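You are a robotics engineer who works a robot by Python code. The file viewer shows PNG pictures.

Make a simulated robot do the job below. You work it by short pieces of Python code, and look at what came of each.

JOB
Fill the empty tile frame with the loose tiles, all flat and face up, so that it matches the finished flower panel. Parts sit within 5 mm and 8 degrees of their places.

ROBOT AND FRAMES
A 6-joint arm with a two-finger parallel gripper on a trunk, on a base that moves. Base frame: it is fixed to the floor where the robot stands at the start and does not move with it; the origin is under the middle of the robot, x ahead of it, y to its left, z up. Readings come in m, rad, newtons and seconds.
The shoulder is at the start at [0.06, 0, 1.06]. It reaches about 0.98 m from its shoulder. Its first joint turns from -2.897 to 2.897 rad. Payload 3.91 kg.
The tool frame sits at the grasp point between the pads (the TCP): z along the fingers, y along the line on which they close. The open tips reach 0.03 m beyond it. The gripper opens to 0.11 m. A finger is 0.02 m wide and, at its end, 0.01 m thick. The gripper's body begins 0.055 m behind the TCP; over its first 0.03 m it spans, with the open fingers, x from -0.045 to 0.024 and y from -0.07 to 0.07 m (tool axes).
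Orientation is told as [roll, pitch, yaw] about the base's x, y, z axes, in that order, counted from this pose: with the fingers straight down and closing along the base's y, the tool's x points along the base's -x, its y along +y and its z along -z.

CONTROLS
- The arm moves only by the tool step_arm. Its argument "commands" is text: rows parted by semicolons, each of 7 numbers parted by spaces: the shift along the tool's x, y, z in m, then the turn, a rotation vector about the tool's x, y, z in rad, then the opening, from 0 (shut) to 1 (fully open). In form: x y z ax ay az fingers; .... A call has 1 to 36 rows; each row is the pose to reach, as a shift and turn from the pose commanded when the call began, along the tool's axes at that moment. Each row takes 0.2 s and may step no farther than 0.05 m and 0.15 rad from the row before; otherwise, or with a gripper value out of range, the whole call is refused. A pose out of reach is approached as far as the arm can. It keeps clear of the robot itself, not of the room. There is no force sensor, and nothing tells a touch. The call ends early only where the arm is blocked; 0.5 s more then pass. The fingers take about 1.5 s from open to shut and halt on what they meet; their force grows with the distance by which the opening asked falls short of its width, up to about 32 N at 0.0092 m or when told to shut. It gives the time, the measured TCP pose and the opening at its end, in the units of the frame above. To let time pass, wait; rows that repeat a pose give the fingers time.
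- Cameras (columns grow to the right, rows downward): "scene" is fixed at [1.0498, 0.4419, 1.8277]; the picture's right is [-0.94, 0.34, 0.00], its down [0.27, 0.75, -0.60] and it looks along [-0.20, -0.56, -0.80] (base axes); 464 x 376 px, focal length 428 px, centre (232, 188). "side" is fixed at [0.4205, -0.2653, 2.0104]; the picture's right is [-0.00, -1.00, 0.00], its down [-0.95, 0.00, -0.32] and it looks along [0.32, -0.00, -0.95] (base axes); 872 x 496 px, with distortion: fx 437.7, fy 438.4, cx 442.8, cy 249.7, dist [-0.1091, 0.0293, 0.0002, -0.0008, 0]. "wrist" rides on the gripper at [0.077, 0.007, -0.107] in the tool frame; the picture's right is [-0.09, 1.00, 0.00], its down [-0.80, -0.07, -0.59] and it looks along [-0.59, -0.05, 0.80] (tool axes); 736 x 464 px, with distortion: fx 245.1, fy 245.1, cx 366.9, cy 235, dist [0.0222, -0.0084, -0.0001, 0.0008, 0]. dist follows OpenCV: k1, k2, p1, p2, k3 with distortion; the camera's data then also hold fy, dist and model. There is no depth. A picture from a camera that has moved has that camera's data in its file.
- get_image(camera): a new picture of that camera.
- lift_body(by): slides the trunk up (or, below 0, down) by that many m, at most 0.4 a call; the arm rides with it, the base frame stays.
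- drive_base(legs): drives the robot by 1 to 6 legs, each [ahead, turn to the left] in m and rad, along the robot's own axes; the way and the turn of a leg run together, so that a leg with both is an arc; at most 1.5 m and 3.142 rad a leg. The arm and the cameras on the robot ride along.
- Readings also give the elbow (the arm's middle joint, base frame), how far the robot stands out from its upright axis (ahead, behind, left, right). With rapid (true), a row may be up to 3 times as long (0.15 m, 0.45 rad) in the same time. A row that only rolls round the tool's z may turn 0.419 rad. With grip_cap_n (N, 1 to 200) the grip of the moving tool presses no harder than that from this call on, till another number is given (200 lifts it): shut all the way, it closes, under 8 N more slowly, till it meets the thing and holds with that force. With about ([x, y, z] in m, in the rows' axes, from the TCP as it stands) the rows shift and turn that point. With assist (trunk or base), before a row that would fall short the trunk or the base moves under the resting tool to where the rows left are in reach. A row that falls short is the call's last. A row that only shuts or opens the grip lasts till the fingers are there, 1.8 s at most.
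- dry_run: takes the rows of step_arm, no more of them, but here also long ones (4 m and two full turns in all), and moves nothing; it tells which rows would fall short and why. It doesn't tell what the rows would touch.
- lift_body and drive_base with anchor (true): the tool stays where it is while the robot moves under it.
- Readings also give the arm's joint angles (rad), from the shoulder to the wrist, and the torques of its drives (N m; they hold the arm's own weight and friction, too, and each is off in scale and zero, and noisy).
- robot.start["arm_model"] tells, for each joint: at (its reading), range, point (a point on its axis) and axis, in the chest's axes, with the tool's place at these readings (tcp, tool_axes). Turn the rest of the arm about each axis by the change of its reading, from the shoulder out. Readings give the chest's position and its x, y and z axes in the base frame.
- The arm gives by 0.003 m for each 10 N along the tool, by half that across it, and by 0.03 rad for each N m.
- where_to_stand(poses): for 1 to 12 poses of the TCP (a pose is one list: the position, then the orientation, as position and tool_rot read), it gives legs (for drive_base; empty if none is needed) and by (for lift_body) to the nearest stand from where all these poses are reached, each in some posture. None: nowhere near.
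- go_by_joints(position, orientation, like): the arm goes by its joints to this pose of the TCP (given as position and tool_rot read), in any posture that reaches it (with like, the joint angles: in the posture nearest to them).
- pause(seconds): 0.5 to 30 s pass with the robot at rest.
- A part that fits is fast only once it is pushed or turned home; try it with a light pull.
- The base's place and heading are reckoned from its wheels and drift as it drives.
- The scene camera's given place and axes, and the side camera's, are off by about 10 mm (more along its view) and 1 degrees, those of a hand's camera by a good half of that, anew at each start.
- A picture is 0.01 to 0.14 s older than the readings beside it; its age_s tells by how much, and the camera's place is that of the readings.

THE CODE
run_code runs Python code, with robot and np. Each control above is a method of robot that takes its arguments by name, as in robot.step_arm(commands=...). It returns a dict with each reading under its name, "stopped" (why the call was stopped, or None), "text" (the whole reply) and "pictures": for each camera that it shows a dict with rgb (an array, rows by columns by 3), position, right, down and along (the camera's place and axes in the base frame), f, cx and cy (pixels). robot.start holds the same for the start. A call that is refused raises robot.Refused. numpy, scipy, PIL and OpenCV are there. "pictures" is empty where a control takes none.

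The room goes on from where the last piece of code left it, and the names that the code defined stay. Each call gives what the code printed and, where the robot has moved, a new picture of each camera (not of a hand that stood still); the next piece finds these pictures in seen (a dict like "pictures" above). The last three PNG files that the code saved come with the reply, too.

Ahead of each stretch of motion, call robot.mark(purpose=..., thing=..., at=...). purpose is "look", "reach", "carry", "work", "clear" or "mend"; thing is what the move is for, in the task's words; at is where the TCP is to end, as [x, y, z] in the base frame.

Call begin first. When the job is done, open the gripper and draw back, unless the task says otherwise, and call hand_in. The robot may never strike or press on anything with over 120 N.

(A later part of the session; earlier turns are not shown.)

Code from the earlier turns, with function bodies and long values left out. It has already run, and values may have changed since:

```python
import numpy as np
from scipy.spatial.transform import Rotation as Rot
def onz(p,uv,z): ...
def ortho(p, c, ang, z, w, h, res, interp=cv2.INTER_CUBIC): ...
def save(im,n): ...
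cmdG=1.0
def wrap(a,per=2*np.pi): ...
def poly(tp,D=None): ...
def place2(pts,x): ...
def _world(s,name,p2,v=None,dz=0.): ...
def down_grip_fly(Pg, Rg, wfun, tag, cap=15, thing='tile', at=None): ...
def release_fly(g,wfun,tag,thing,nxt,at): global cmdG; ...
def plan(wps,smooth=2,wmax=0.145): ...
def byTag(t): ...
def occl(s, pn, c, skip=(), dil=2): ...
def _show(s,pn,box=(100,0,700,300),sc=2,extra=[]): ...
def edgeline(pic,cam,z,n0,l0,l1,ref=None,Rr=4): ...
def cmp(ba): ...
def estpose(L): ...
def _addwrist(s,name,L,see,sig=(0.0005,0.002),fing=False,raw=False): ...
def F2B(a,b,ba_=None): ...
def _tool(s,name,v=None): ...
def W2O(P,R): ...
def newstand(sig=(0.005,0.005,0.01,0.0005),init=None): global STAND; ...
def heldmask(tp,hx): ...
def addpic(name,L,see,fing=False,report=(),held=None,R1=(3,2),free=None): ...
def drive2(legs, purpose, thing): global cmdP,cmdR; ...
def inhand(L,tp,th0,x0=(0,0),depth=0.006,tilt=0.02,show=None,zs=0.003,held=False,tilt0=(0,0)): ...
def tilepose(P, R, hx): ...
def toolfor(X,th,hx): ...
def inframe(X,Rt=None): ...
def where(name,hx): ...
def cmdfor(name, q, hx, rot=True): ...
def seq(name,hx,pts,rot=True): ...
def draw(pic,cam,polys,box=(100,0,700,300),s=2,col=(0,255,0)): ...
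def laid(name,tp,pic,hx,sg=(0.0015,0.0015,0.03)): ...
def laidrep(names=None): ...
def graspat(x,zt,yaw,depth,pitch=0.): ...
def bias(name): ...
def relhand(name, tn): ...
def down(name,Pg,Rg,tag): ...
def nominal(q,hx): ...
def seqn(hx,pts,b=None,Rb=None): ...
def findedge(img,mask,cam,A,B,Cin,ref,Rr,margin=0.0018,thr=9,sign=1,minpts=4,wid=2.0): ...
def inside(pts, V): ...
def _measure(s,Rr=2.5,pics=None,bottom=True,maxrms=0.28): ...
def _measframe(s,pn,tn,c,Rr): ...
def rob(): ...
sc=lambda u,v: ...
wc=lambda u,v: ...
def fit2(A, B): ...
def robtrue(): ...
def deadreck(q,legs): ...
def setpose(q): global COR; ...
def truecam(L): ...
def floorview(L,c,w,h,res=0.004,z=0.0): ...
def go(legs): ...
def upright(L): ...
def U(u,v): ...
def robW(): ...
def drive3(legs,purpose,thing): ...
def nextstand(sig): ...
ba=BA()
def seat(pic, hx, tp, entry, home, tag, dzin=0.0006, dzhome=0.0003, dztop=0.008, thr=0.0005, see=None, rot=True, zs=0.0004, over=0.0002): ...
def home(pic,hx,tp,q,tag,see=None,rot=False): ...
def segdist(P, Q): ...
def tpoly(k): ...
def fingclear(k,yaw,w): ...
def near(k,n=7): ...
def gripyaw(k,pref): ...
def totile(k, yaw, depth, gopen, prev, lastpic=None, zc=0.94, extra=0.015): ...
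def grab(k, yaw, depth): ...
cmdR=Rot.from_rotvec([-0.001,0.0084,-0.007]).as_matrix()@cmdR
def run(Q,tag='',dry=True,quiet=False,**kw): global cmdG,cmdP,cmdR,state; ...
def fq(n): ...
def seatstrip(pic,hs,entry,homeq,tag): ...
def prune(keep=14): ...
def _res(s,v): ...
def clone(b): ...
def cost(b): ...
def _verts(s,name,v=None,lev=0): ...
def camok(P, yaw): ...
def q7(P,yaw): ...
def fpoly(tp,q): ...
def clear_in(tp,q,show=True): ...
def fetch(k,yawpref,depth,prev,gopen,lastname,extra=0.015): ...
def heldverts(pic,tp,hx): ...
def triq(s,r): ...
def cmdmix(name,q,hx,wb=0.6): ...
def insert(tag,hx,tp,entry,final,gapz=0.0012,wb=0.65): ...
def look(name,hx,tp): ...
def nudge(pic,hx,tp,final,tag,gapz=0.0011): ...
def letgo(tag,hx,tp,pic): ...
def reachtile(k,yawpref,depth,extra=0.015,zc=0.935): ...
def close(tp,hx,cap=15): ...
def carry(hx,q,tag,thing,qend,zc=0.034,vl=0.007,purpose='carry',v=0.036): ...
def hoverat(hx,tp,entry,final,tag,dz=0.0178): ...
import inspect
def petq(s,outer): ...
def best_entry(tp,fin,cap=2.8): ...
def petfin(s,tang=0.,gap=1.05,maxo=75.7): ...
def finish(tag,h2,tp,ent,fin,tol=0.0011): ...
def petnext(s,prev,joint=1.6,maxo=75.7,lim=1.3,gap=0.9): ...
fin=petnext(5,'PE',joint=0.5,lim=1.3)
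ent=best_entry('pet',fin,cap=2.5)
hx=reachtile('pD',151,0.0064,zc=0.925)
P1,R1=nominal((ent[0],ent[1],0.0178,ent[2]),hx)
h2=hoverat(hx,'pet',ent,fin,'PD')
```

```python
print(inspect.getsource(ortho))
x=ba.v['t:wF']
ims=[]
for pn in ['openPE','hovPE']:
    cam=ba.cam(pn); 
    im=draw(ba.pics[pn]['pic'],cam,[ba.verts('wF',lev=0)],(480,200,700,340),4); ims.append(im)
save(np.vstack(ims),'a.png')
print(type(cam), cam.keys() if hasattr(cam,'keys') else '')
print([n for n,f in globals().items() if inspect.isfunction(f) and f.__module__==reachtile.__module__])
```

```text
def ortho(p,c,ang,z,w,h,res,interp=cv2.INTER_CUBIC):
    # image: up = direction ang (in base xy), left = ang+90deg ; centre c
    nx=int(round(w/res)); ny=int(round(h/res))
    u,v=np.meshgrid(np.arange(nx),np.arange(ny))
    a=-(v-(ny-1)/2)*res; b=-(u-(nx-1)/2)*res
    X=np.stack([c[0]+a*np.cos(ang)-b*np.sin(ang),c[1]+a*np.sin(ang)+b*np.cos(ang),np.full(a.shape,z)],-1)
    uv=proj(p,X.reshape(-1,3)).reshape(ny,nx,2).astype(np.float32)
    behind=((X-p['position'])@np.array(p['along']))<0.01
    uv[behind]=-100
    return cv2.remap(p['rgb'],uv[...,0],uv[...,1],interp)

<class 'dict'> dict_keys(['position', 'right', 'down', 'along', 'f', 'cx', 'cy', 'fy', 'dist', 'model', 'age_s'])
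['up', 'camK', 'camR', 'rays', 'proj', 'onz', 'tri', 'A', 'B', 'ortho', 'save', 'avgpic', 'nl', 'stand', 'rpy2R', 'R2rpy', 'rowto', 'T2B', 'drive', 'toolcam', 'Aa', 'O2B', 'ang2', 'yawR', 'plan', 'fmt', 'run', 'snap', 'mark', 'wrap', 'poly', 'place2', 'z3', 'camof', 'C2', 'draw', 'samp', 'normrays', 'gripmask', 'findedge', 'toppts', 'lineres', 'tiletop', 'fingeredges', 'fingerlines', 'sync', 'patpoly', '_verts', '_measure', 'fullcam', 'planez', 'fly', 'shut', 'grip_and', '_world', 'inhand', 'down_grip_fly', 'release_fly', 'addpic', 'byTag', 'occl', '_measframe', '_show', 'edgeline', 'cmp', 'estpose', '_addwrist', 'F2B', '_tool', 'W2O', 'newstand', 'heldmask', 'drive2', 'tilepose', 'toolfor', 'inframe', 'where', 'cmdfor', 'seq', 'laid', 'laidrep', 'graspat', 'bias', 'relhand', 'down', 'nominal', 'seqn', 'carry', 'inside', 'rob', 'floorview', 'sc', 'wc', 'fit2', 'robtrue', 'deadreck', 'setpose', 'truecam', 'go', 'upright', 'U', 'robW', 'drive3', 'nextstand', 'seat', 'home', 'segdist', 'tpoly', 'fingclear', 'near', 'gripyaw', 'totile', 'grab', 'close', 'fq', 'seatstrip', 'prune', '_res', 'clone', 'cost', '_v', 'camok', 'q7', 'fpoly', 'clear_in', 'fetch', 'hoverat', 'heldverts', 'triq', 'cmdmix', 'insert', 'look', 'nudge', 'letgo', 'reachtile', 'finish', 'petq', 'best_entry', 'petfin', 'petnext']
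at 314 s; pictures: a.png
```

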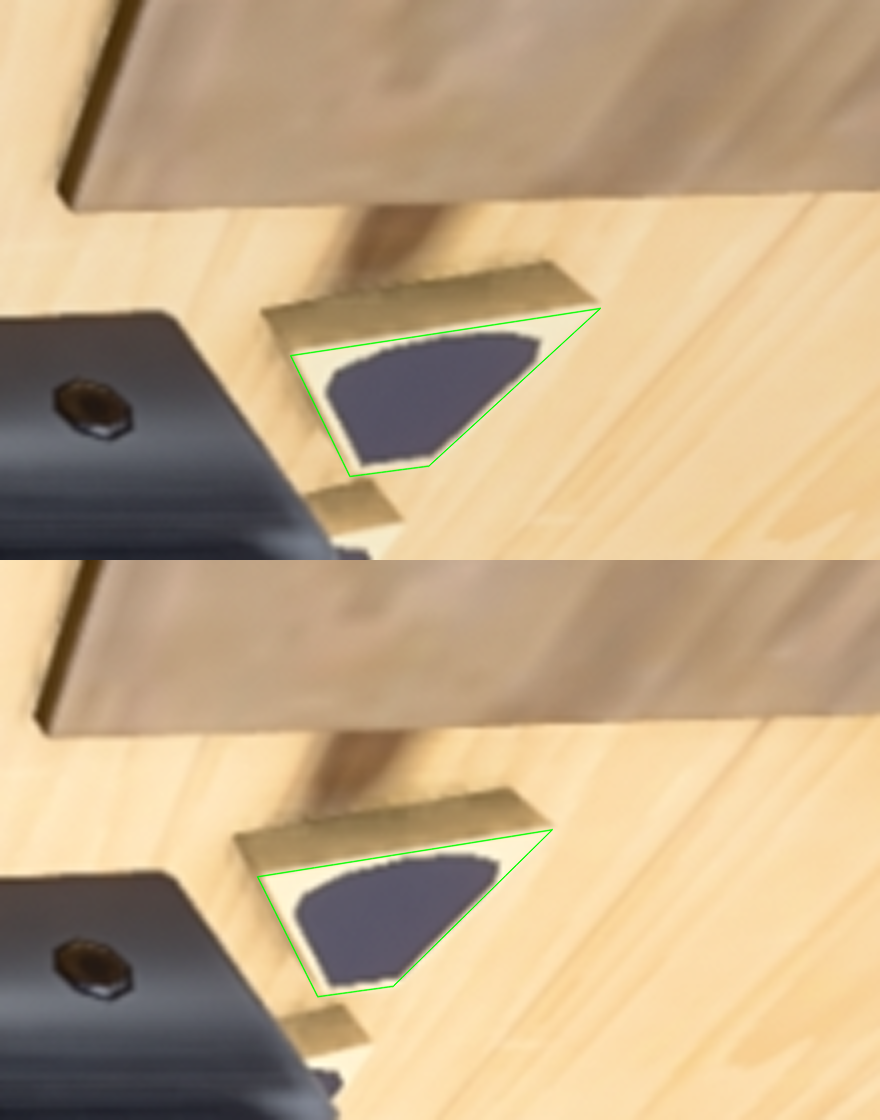

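```python
cam=ba.cam('openPE'); zb=ba.v['zb'][0]-0.0132
E=onz(cam,np.array([[480+80/4,200+211/4],[480+870/4,200+191/4]]),zb); print(E)
d=E[1,:2]-E[0,:2]; d/=np.linalg.norm(d); n=np.array([-d[1],d[0]]); 
x=ba.v['t:wF']; 
if (x[:2]-E[0,:2])@n<0: n=-n
for extra in(0.015,0.012,0.010):
    r0=0.02575+extra/2
    F=place2(np.array([[r0,-0.01],[r0,0.01],[r0+0.011,0.01],[r0+0.011,-0.01]]),x[:3]); print(extra,np.round((F-E[0,:2])@n*1000,1))
print('base corners',np.round((place2(poly('pet'),x[:3])-E[0,:2])@n*1000,1))
for a,b in(('wF','wG'),('wG','wH')): print(a,b,segdist(place2(poly('pet'),ba.v['t:'+a][:3]),place2(poly('pet'),ba.v['t:'+b][:3])))
```

```text
[[ 1.0285 -0.1664  0.8489]
 [ 0.8827 -0.1169  0.8489]]
0.015 [24.3 28.7 18.  13.6]
0.012 [25.8 30.2 19.4 15. ]
0.01 [26.7 31.2 20.4 16. ]
base corners [27.2 40.5 86.  82.1]
wF wG 0.02715572767007695
wG wH 0.027845423871571535
at 314 s; pictures: none, as the robot has not moved
```

```python
fin=petnext(6,'PD',joint=0.6,lim=1.3); ent=best_entry('pet',fin,cap=2.4)
print(fingclear('wF',gripyaw('wF',np.radians(175)),0.0665))
hx=reachtile('wF',175,0.0068,zc=0.925)
P1,R1=nominal((ent[0],ent[1],0.0178,ent[2]),hx); print('turn deg',np.degrees(Rot.from_matrix(R1@cmdR.T).as_rotvec()))
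h2=hoverat(hx,'pet',ent,fin,'PF')
```

```text
tang -1.0
slot 6 outer 75.7
final [ -0.75 -49.9 ] room 0.6 entry [  2.25 -47.5 ] room 2.44
[(np.float64(8.6), 'wG'), (np.float64(86.1), 'wG')]
hoverwF rows 13 t 317.9 err mm [ 0.5 -0.4  1.2] mrad [-5.  2.  5.] w 0.0663 stopped None ([0.52, 0.892, 0.0, 1.279, 0.002, 0.976, -0.723], [-0.485, 0.125])
hoverwF edges 48 med 0.27 bad 0
   p:hoverwF [ 0.2  0.4 -0.5 -1.  -1.  -0.1] [0.3 0.3 0.3 1.2 1.4 1. ]
downwF rows 4 t 319.0 err mm [-0.9  0.4  0.3] mrad [-2.  6. -2.] w 0.0663 stopped None 
downwF edges 46 med 0.26 bad 0
   p:downwF [ 0.5  0.1 -0.1 -0.3 -0.5  1.8] [0.3 0.3 0.3 1.  1.3 1. ]
  before closing mm [0.07 0.37 7.3 ] deg [89.97 -0.19  0.25]
shut rows 1 t 321.0 err mm [-0.9  0.5  0.4] mrad [-2.  5. -1.] w 0.0509 stopped None 
inhand pet xy mm [0.76 0.17] th 89.99 depth 6.74 tilt [-0.   0.7] sd [0.15 0.06 0.26] edges 12 res 0.26
turn deg [  0.0141  -0.062  -11.3578]
hovPF rows 18 t 324.8 err mm [-0.4  0.8 -1.3] mrad [-3.  6. -0.] w 0.0509 stopped None ([0.468, 0.318, 0.0, 2.361, 0.012, 0.463, -0.49], [-0.485, 0.125])
inhand pet xy mm [0.84 0.18] th 89.93 depth 6.58 tilt [-0.   0.5] sd [0.13 0.05 0.22] edges 13 res 0.24
hovPF edges 85 med 0.49 bad 8
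   p:hovPF [-0.3  1.  -0.4  0.1 -0.8 -0.2] [0.2 0.2 0.2 0.8 0.7 0.6]
  tile in frame mm [  0.61 -46.52  16.47] deg -90.1 lean [-0.31  0.32]
  room mm [(0.6, 'PD'), (4.2, 'T4'), (4.6, 'S3'), (4.8, 'T1')]
at 325 s; pictures: scene, wrist, side, a.png
```

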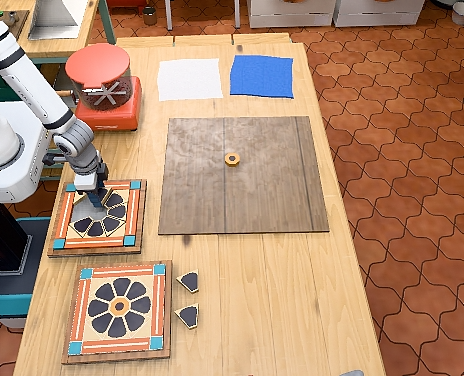

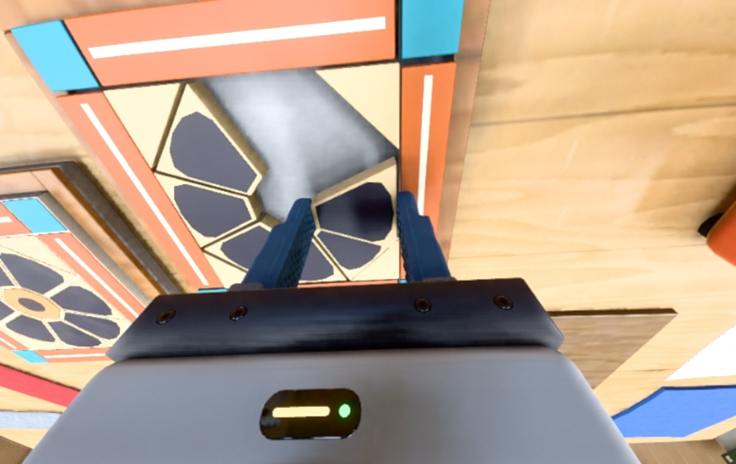

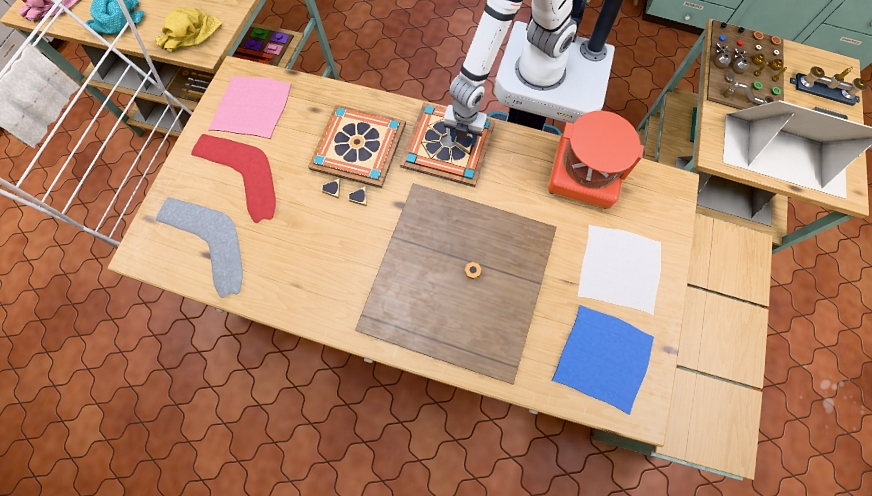

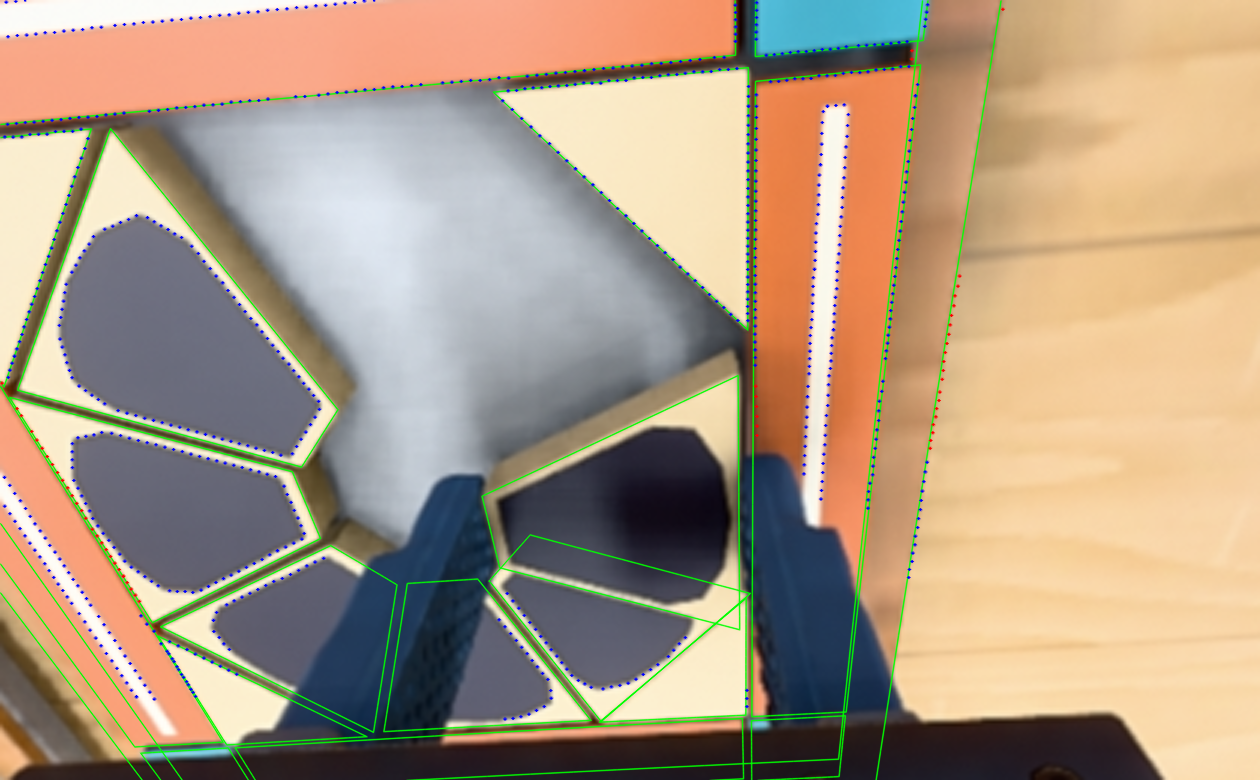

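```python
def insert(tag,hx,tp,entry,final,gapz=0.0018,wb=0.7):
    dz=hx[3]+gapz; w=[]
    for q,v in(((entry[0],entry[1],0.0153,entry[2]),0.002),((entry[0],entry[1],min(dz+0.002,0.0108),entry[2]),0.003),((final[0],final[1],dz,final[2]),0.002)):
        P,R=cmdmix('hov'+tag,q,hx,wb); w.append((P,R,cmdG,v))
    run(plan(w),'seat'+tag,quiet=True)
    return look('seat'+tag,hx,tp)
finish('PF',h2,'pet',ent,fin)
```

```text
seatPF rows 7 t 326.6 err mm [ 0.4  0.1 -0.6] mrad [ 3.  4. -2.] w 0.0509 stopped None 
inhand pet xy mm [0.97 0.16] th 89.95 depth 6.36 tilt [-0.1  0.4] sd [0.17 0.05 0.3 ] edges 13 res 0.25
seatPF edges 85 med 0.45 bad 9
   p:seatPF [-0.6 -0.1 -0.7 -0.8 -0.8  0.6] [0.2 0.2 0.2 0.8 0.7 0.6]
  tile in frame mm [ -0.87 -49.68   7.31] deg -90.08 lean [-0.36 -0.18]
  room mm [(0.4, 'PD'), (1.4, 'S3'), (2.0, 'T1'), (3.7, 'T4')]
  tips above the tiles mm 0.95
  off: outward -0.22 toward the free side -0.02
laid PF [ -0.48 -49.76] -89.95 moved mm [ 0.39 -0.08] edges 9 res 0.17
at 327 s; pictures: scene, wrist, side, a.png, b.png
```

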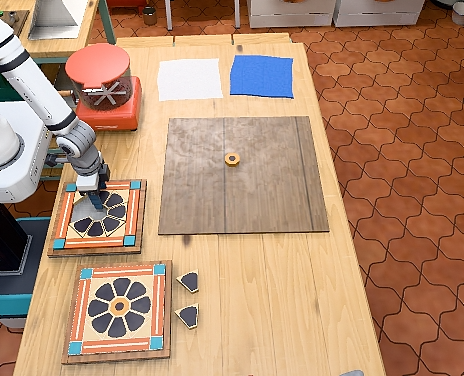

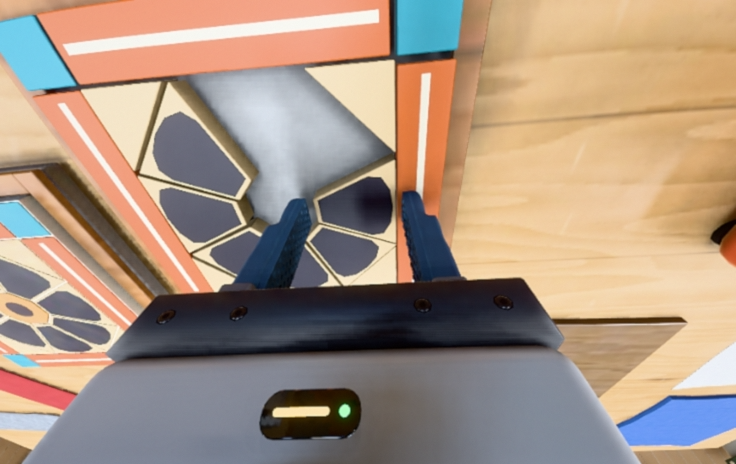

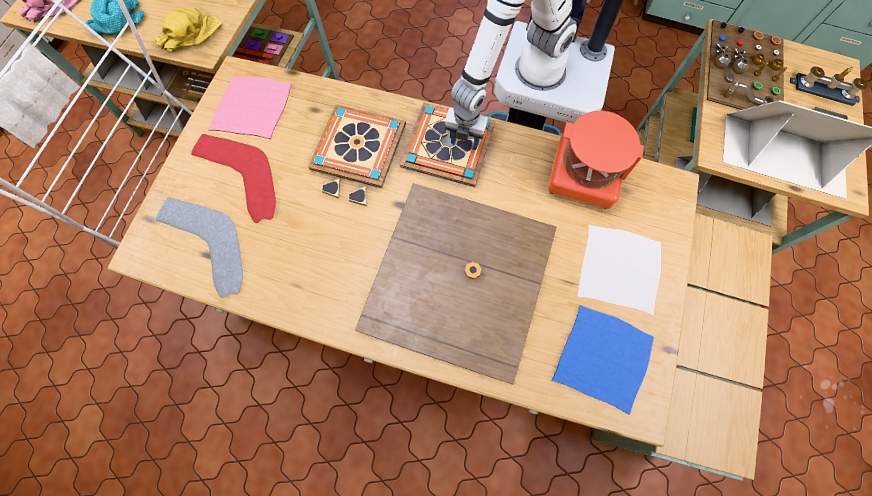

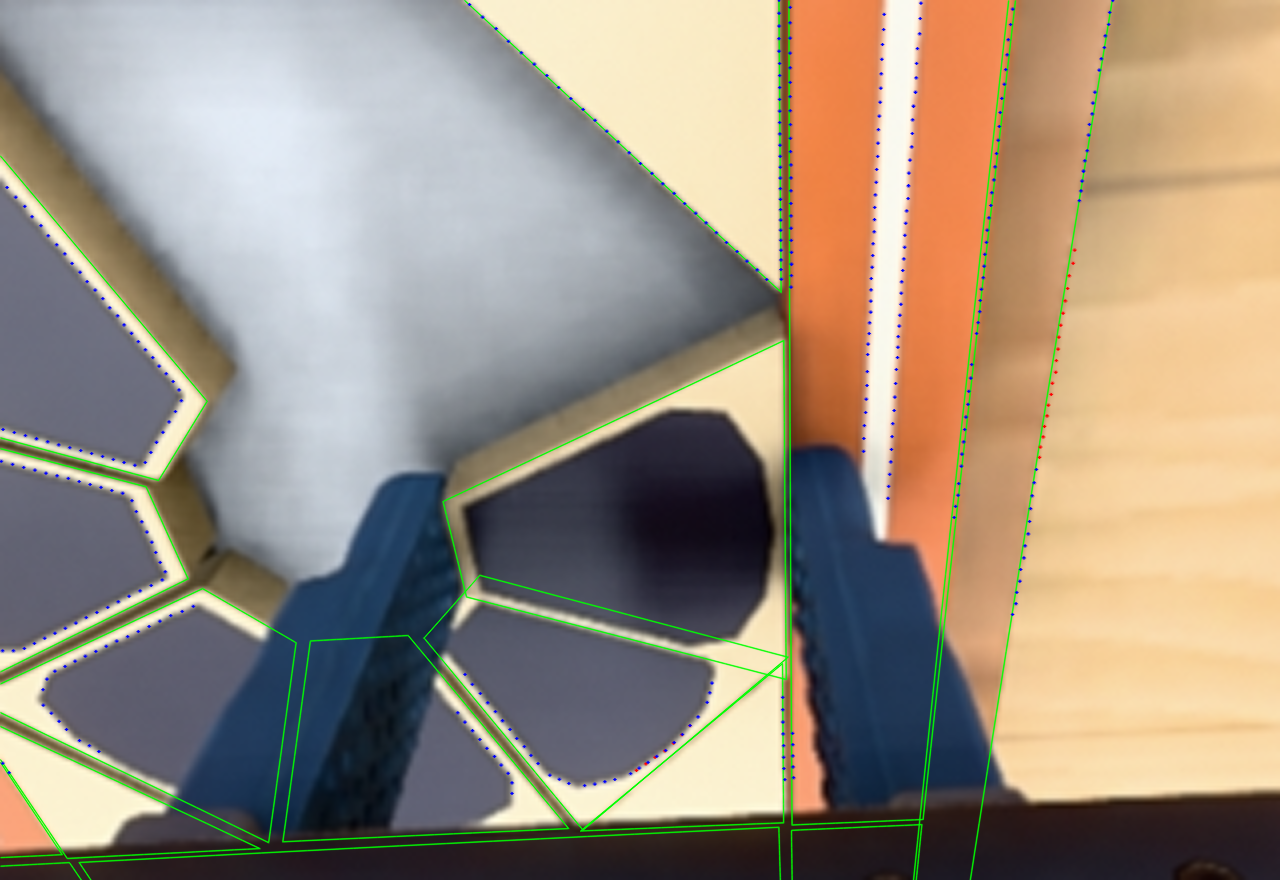

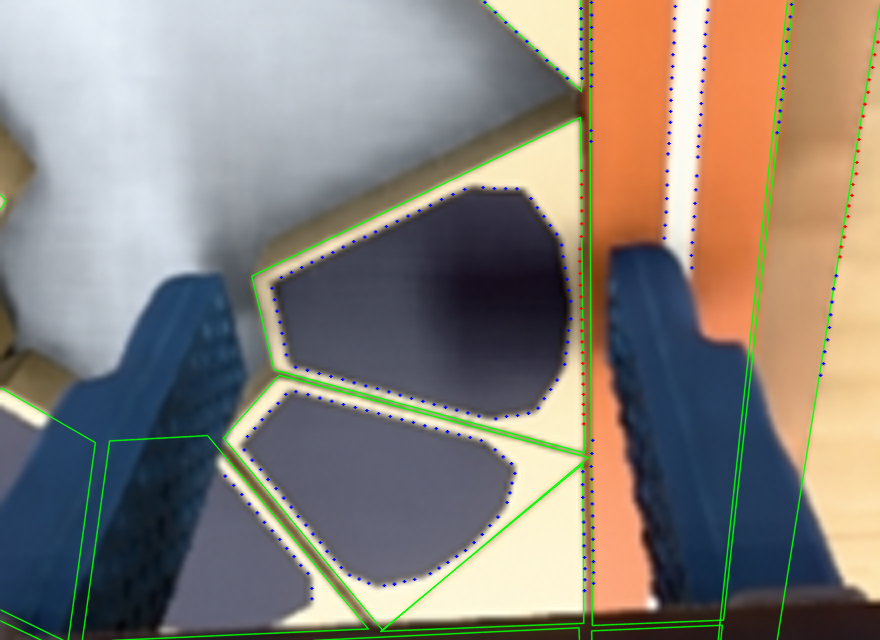

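```python
fin=petnext(7,'PF',joint=0.7,lim=1.4,maxo=75.9); ent=best_entry('pet',fin,cap=2.3)
print(fingclear('wH',gripyaw('wH',np.radians(181)),0.0665))
hx=reachtile('wH',181,0.0068,zc=0.922)
P1,R1=nominal((ent[0],ent[1],0.0178,ent[2]),hx); print('turn deg',np.degrees(Rot.from_matrix(R1@cmdR.T).as_rotvec()))
h2=hoverat(hx,'pet',ent,fin,'PH')
```

```text
tang -1.4
slot 7 outer 75.9
final [ 34.72 -36.4 ] room 1.0 entry [ 34.72 -34.4 ] room 2.39
[(np.float64(88.9), 'wG'), (np.float64(16.5), 'wG')]
hoverwH rows 15 t 330.7 err mm [-0.6  0.2 -1.1] mrad [-6. -6. -0.] w 0.0662 stopped None ([0.712, 1.26, 0.0, 0.529, -0.003, 1.358, -1.035], [-0.485, 0.125])
hoverwH edges 32 med 0.33 bad 0
   p:hoverwH [-0.3 -0.1  0.5  1.  -0.1  0.1] [0.3 0.3 0.3 1.3 1.5 0.9]
downwH rows 4 t 331.9 err mm [ 1.1 -1.  -1.9] mrad [-4. -7. -0.] w 0.0662 stopped None 
downwH edges 26 med 0.26 bad 0
   p:downwH [-0.6  0.4  0.8  0.9 -0.3 -0.4] [0.3 0.2 0.3 1.2 1.4 0.9]
  before closing mm [0.39 0.38 7.71] deg [90.06 -0.04 -0.31]
shut rows 1 t 333.2 err mm [ 1.1 -0.7 -1.3] mrad [ 4.  3. -3.] w 0.051 stopped None 
inhand pet xy mm [0.88 0.16] th 89.97 depth 7.05 tilt [0.  0.4] sd [0.16 0.06 0.27] edges 12 res 0.25
turn deg [-0.0043  0.0187 27.0826]
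hovPH rows 21 t 337.8 err mm [-1.4  1.9 -1.1] mrad [-0.  1. -0.] w 0.0513 stopped None ([0.545, 0.286, 0.0, 2.423, 0.005, 0.433, -1.346], [-0.485, 0.125])
inhand pet xy mm [0.96 0.19] th 90.03 depth 6.88 tilt [0.1 0.3] sd [0.13 0.06 0.22] edges 13 res 0.14
hovPH edges 110 med 0.45 bad 6
   p:hovPH [ 0.6 -0.3 -0.3  0.8  0.9 -1.7] [0.2 0.2 0.2 0.7 0.8 0.6]
  tile in frame mm [ 33.08 -33.82  15.99] deg -45.03 lean [-0.19 -0.09]
  room mm [(0.8, 'PF'), (3.6, 'S3'), (4.2, 'T4'), (4.6, 'S1')]
at 338 s; pictures: scene, wrist, side, a.png
```

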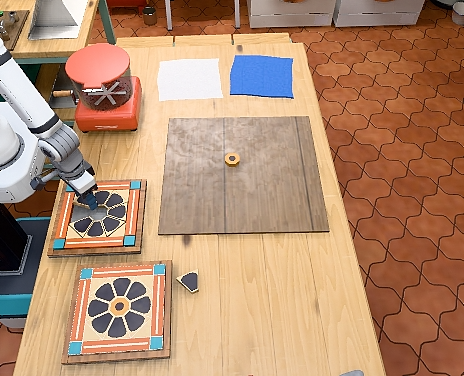

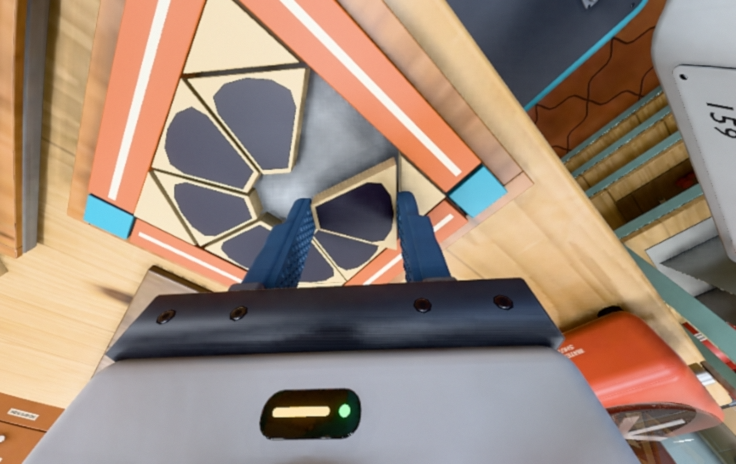

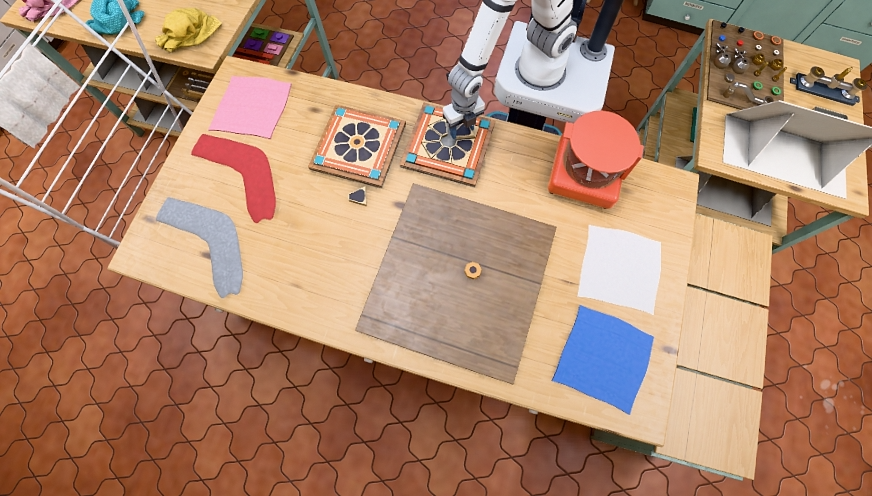

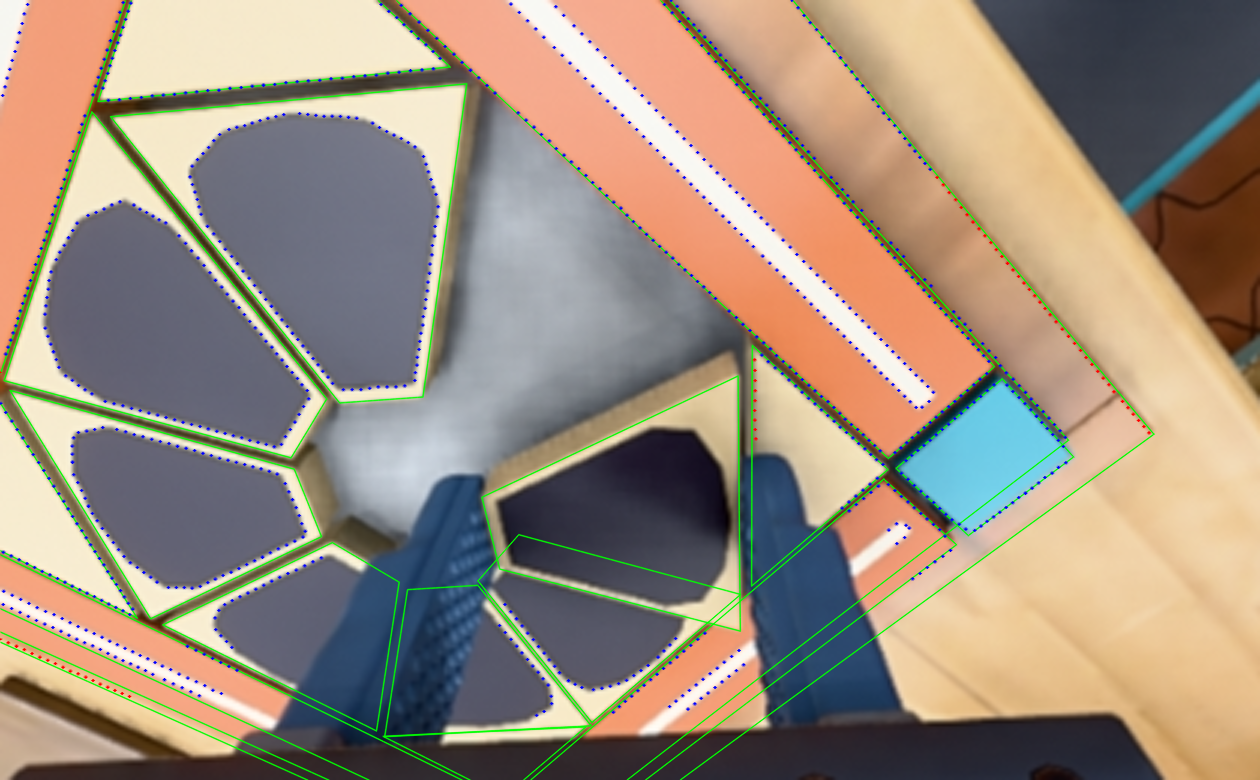

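```python
insert.__defaults__=(0.0021,0.7)
finish('PH',h2,'pet',ent,fin)
```

```text
seatPH rows 6 t 339.4 err mm [-0.5 -0.3  1. ] mrad [-0.  2. -0.] w 0.0513 stopped None 
inhand pet xy mm [1.07 0.17] th 90.1 depth 6.67 tilt [0.1 0.2] sd [0.17 0.05 0.29] edges 13 res 0.14
seatPH edges 107 med 0.44 bad 4
   p:seatPH [-0.4  0.6 -0.8  1.   0.1 -0.7] [0.2 0.2 0.2 0.6 0.7 0.6]
  tile in frame mm [ 34.04 -36.57   9.74] deg -44.94 lean [-0.08 -0.01]
  room mm [(0.6, 'PF'), (0.7, 'S3'), (1.4, 'T4'), (3.6, 'S1')]
  tips above the tiles mm 3.06
  off: outward -0.36 toward the free side -0.42
laid PH [ 34.39 -36.18] -45.0 moved mm [0.35 0.39] edges 9 res 0.15
at 341 s; pictures: scene, wrist, side, a.png, b.png
```

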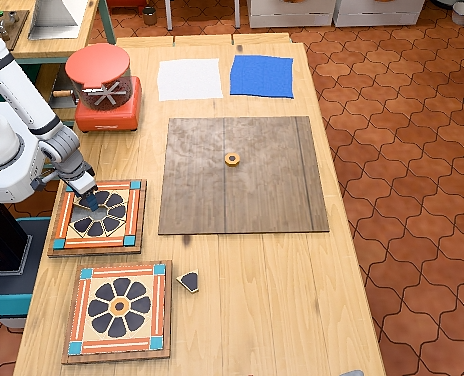

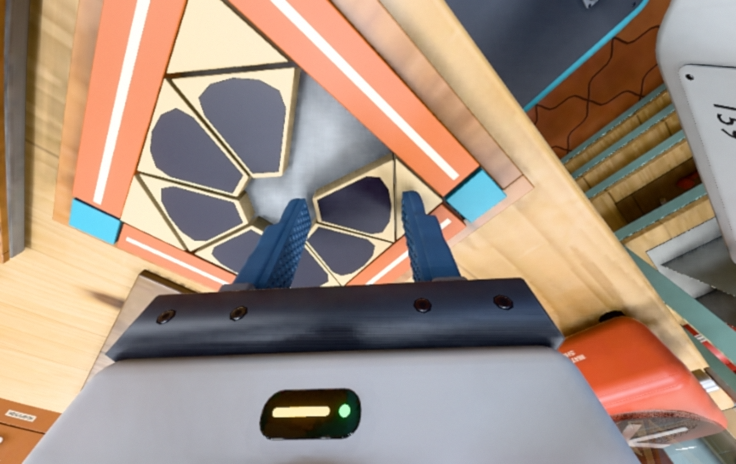

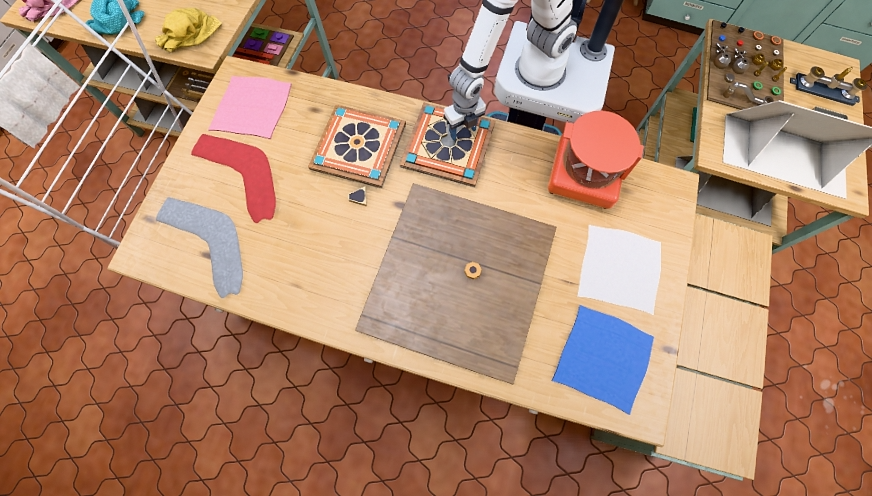

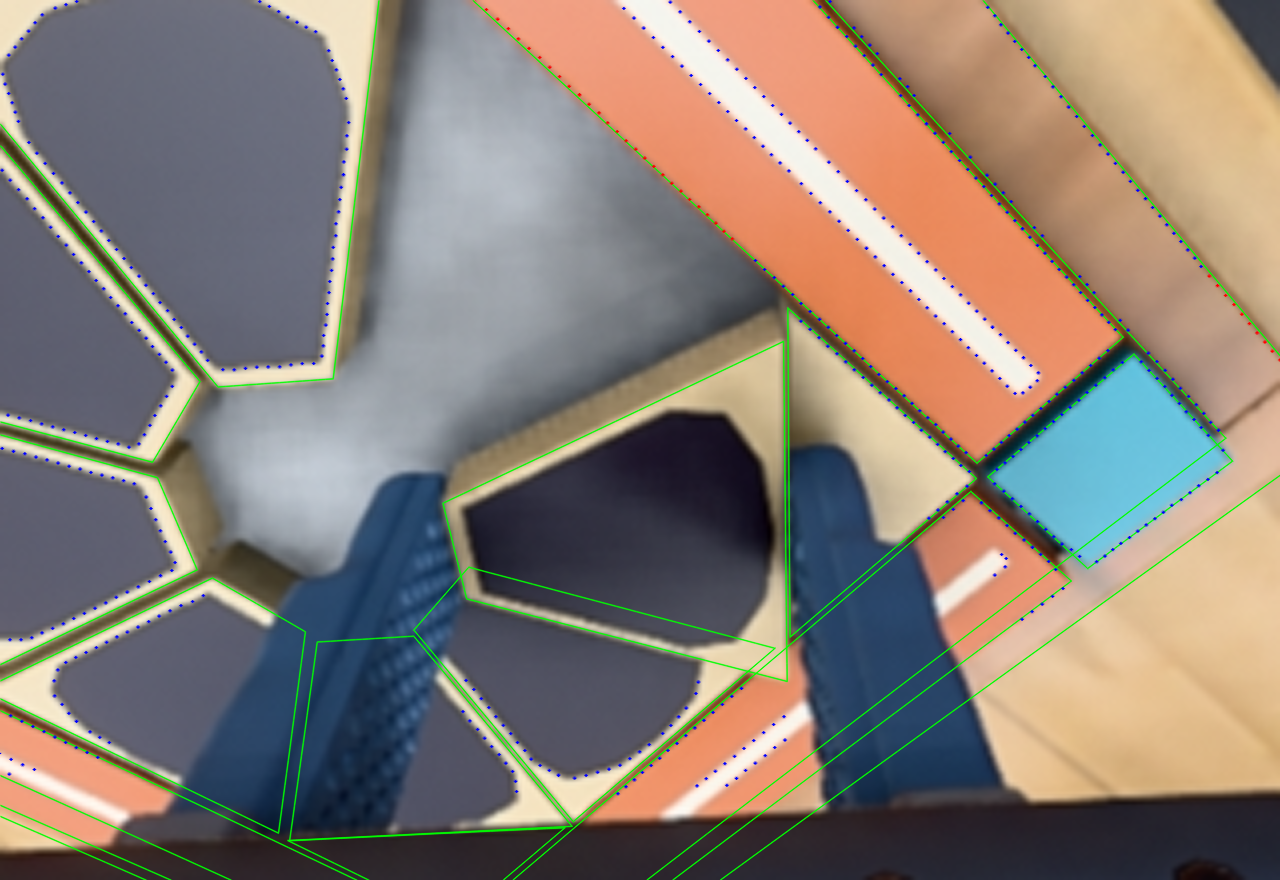

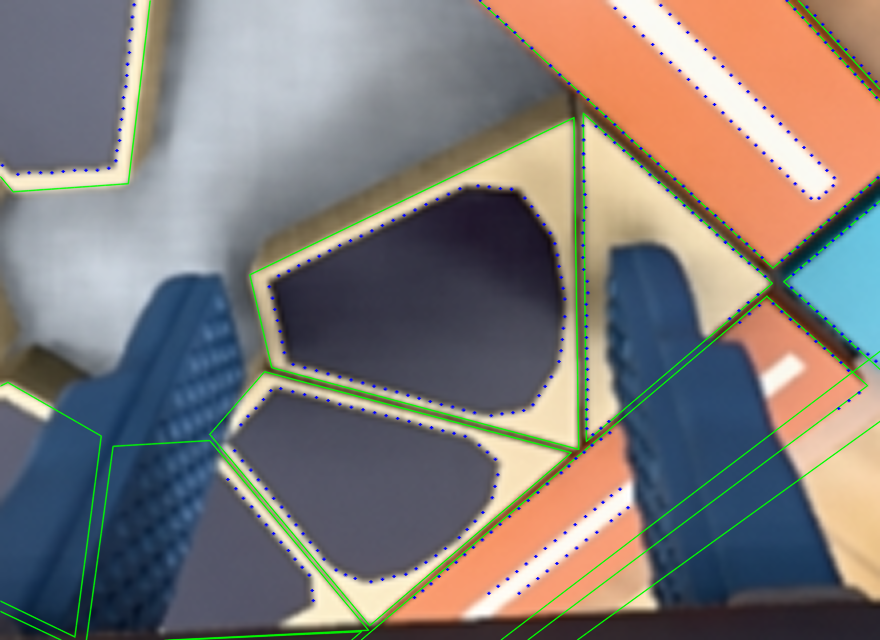

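```python
best=None
for t in np.arange(-2,2.01,0.1):
    q=petq(0,0.0757)+[0,t/1000,0]; c=min(segdist(fpoly('pet',q),fpoly('pet',fq(n))) for n in('PA','PH'))
    if best is None or c>best[0]: best=(c,t)
print(best); fin=petfin(0,best[1],gap=1.1,maxo=75.9); clear_in('pet',fin); ent=best_entry('pet',fin,cap=3); clear_in('pet',ent)
hx=reachtile('wG',186,0.0066,zc=0.922)
P1,R1=nominal((ent[0],ent[1],0.0182,ent[2]),hx); print('turn deg',np.degrees(Rot.from_matrix(R1@cmdR.T).as_rotvec()))
h2=hoverat(hx,'pet',ent,fin,'PG',dz=0.0182)
```

```text
(np.float64(0.002576452736110334), np.float64(-0.9999999999999991))
slot 0 outer 75.55
  room mm [(1.1, 'S1'), (2.5, 'PA'), (2.5, 'PH'), (2.7, 'T4')]
final [50.05 -0.95] room 1.1 entry [49.05 -0.95] room 2.11
  room mm [(2.1, 'PA'), (2.1, 'PH'), (2.1, 'S1'), (2.3, 'T4')]
hoverwG rows 14 t 344.0 err mm [-0.2 -1.  -0.4] mrad [-3.  2.  2.] w 0.0661 stopped None ([0.62, 1.023, 0.0, 1.018, 0.003, 1.103, -1.03], [-0.485, 0.125])
hoverwG edges 25 med 0.36 bad 0
   p:hoverwG [ 0.   0.2 -0.2  0.4 -0.8 -1.4] [0.2 0.2 0.3 1.3 1.5 0.8]
downwG rows 4 t 345.2 err mm [-0.3 -0.2 -0.7] mrad [-3.  2.  2.] w 0.0661 stopped None 
downwG edges 24 med 0.22 bad 0
   p:downwG [-0.3 -0.  -0.3  0.3 -1.5 -0.7] [0.2 0.2 0.3 1.3 1.5 0.9]
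  before closing mm [-0.6  -0.22  7.33] deg [89.97 -0.14  0.03]
shut rows 1 t 346.7 err mm [-0.2 -0.2 -0.9] mrad [-3.  2.  2.] w 0.0513 stopped None 
inhand pet xy mm [-0.57  0.19] th 90.15 depth 7.21 tilt [-0.1  0.1] sd [0.15 0.05 0.25] edges 12 res 0.18
turn deg [ 0.0416 -0.0009 67.0835]
hovPG rows 20 t 351.0 err mm [ 0.1 -0.8 -0.6] mrad [ 4. -2.  2.] w 0.0509 stopped None ([0.641, 0.29, 0.0, 2.409, -0.005, 0.442, -2.217], [-0.485, 0.125])
inhand pet xy mm [-0.68  0.28] th 90.07 depth 7.26 tilt [-0.  -0.1] sd [0.14 0.06 0.25] edges 12 res 0.23
hovPG edges 102 med 0.4 bad 4
   p:hovPG [-0.4  0.3 -0.2 -1.5  1.3  0.4] [0.2 0.2 0.2 0.7 0.8 0.6]
  tile in frame mm [48.65 -2.05 17.54] deg 0.02 lean [ 0.05 -0.03]
  room mm [(0.9, 'PH'), (1.6, 'T4'), (2.5, 'S1'), (3.2, 'PA')]
at 351 s; pictures: scene, wrist, side, a.png
```

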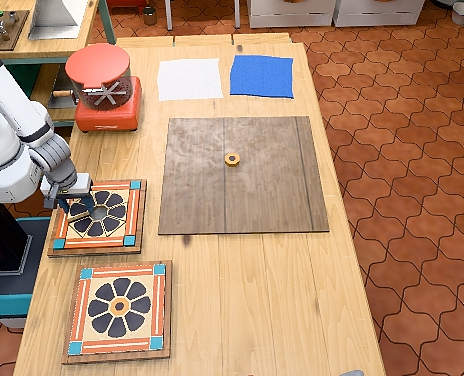

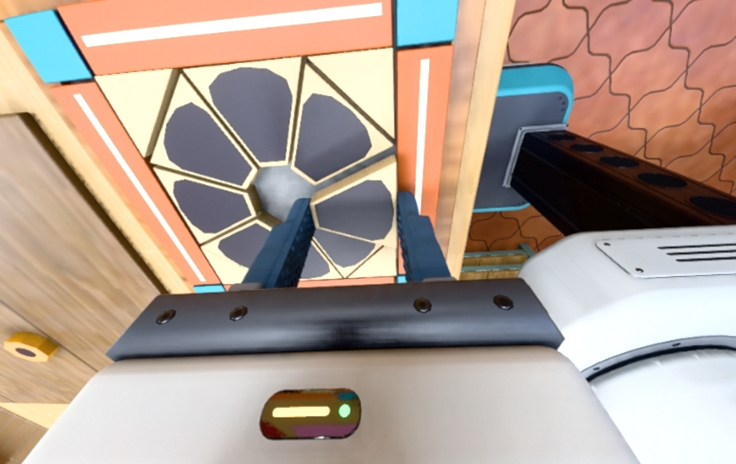

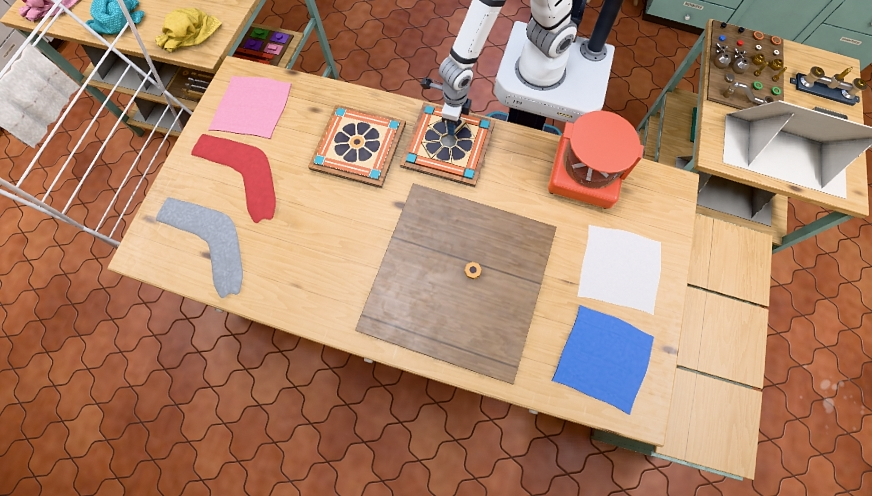

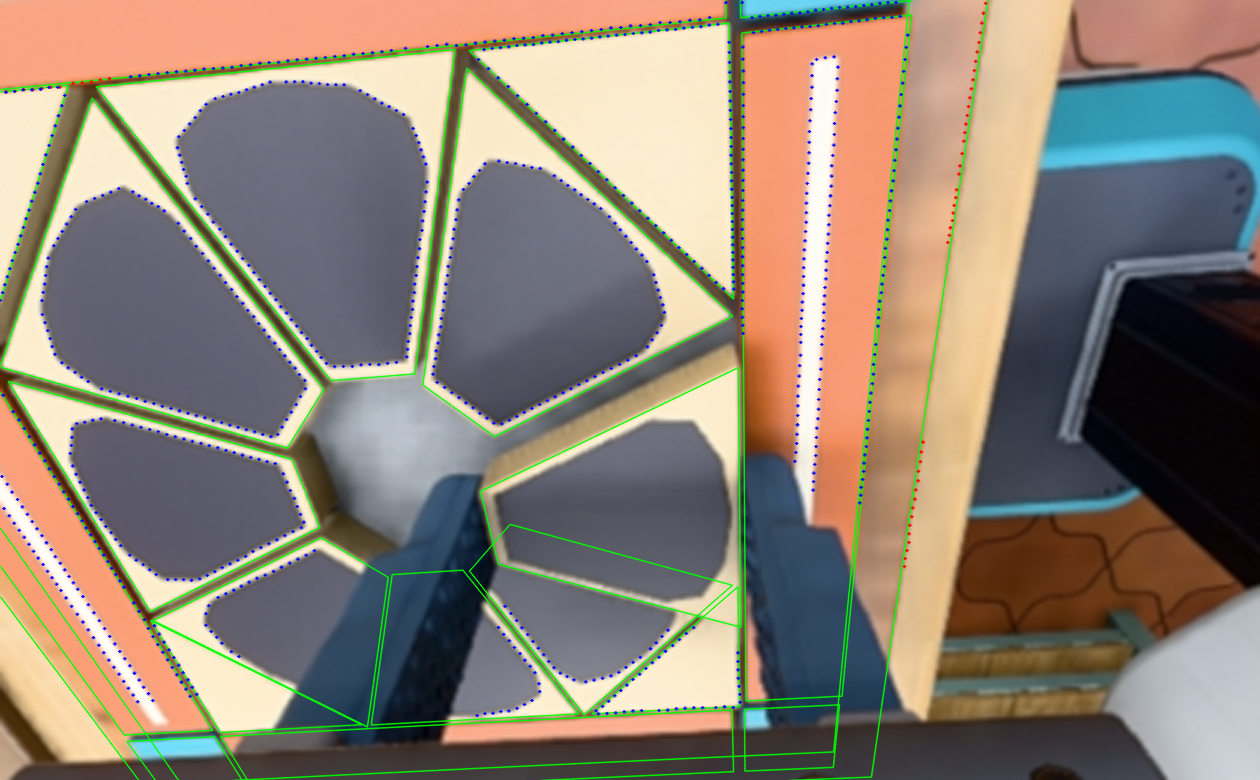

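```python
insert.__defaults__=(0.0018,0.7)
fin=fin+[0.0002,0.0002,0]
hx=h2.copy(); hx[4:]=0; hx[2]=np.pi/2+0.5*wrap(hx[2],np.pi/2)
h3,q=insert('PG',hx,'pet',ent,fin); pic='seatPG'
if abs(h3[3]-hx[3])>0.0013 or np.abs(h3[4:]).max()>0.03: raise RuntimeError('the tile moved in the hand')
h3[3]=(h3[3]+hx[3])/2
if q[0]<fin[0]-0.0009 or abs(q[1]-fin[1])>0.0016 or q[2]-h3[3]>0.0033:
    h3,q=nudge(pic,h3*[1,1,1,1,0,0],'pet',fin,'PG'); pic='homePG'
letgo('PG',h3,'pet',pic)
```

```text
seatPG rows 6 t 352.4 err mm [-0.7  0.2  0.4] mrad [ 5. -2.  1.] w 0.0509 stopped None 
inhand pet xy mm [-0.89  0.25] th 90.14 depth 7.63 tilt [-0.   0.3] sd [0.23 0.06 0.42] edges 12 res 0.28
seatPG edges 102 med 0.41 bad 6
   p:seatPG [ 0.8  0.3 -0.1 -1.   1.4  0.1] [0.2 0.2 0.2 0.7 0.7 0.6]
  tile in frame mm [49.8  -0.11  9.48] deg 0.06 lean [-0.06 -0.45]
  room mm [(1.4, 'S1'), (1.8, 'PA'), (3.1, 'PH'), (3.3, 'T4')]
  tips above the tiles mm 1.86
laid PG [49.87  0.16] -0.08 moved mm [0.07 0.27] edges 9 res 0.25
at 353 s; pictures: scene, wrist, side, a.png, b.png
```

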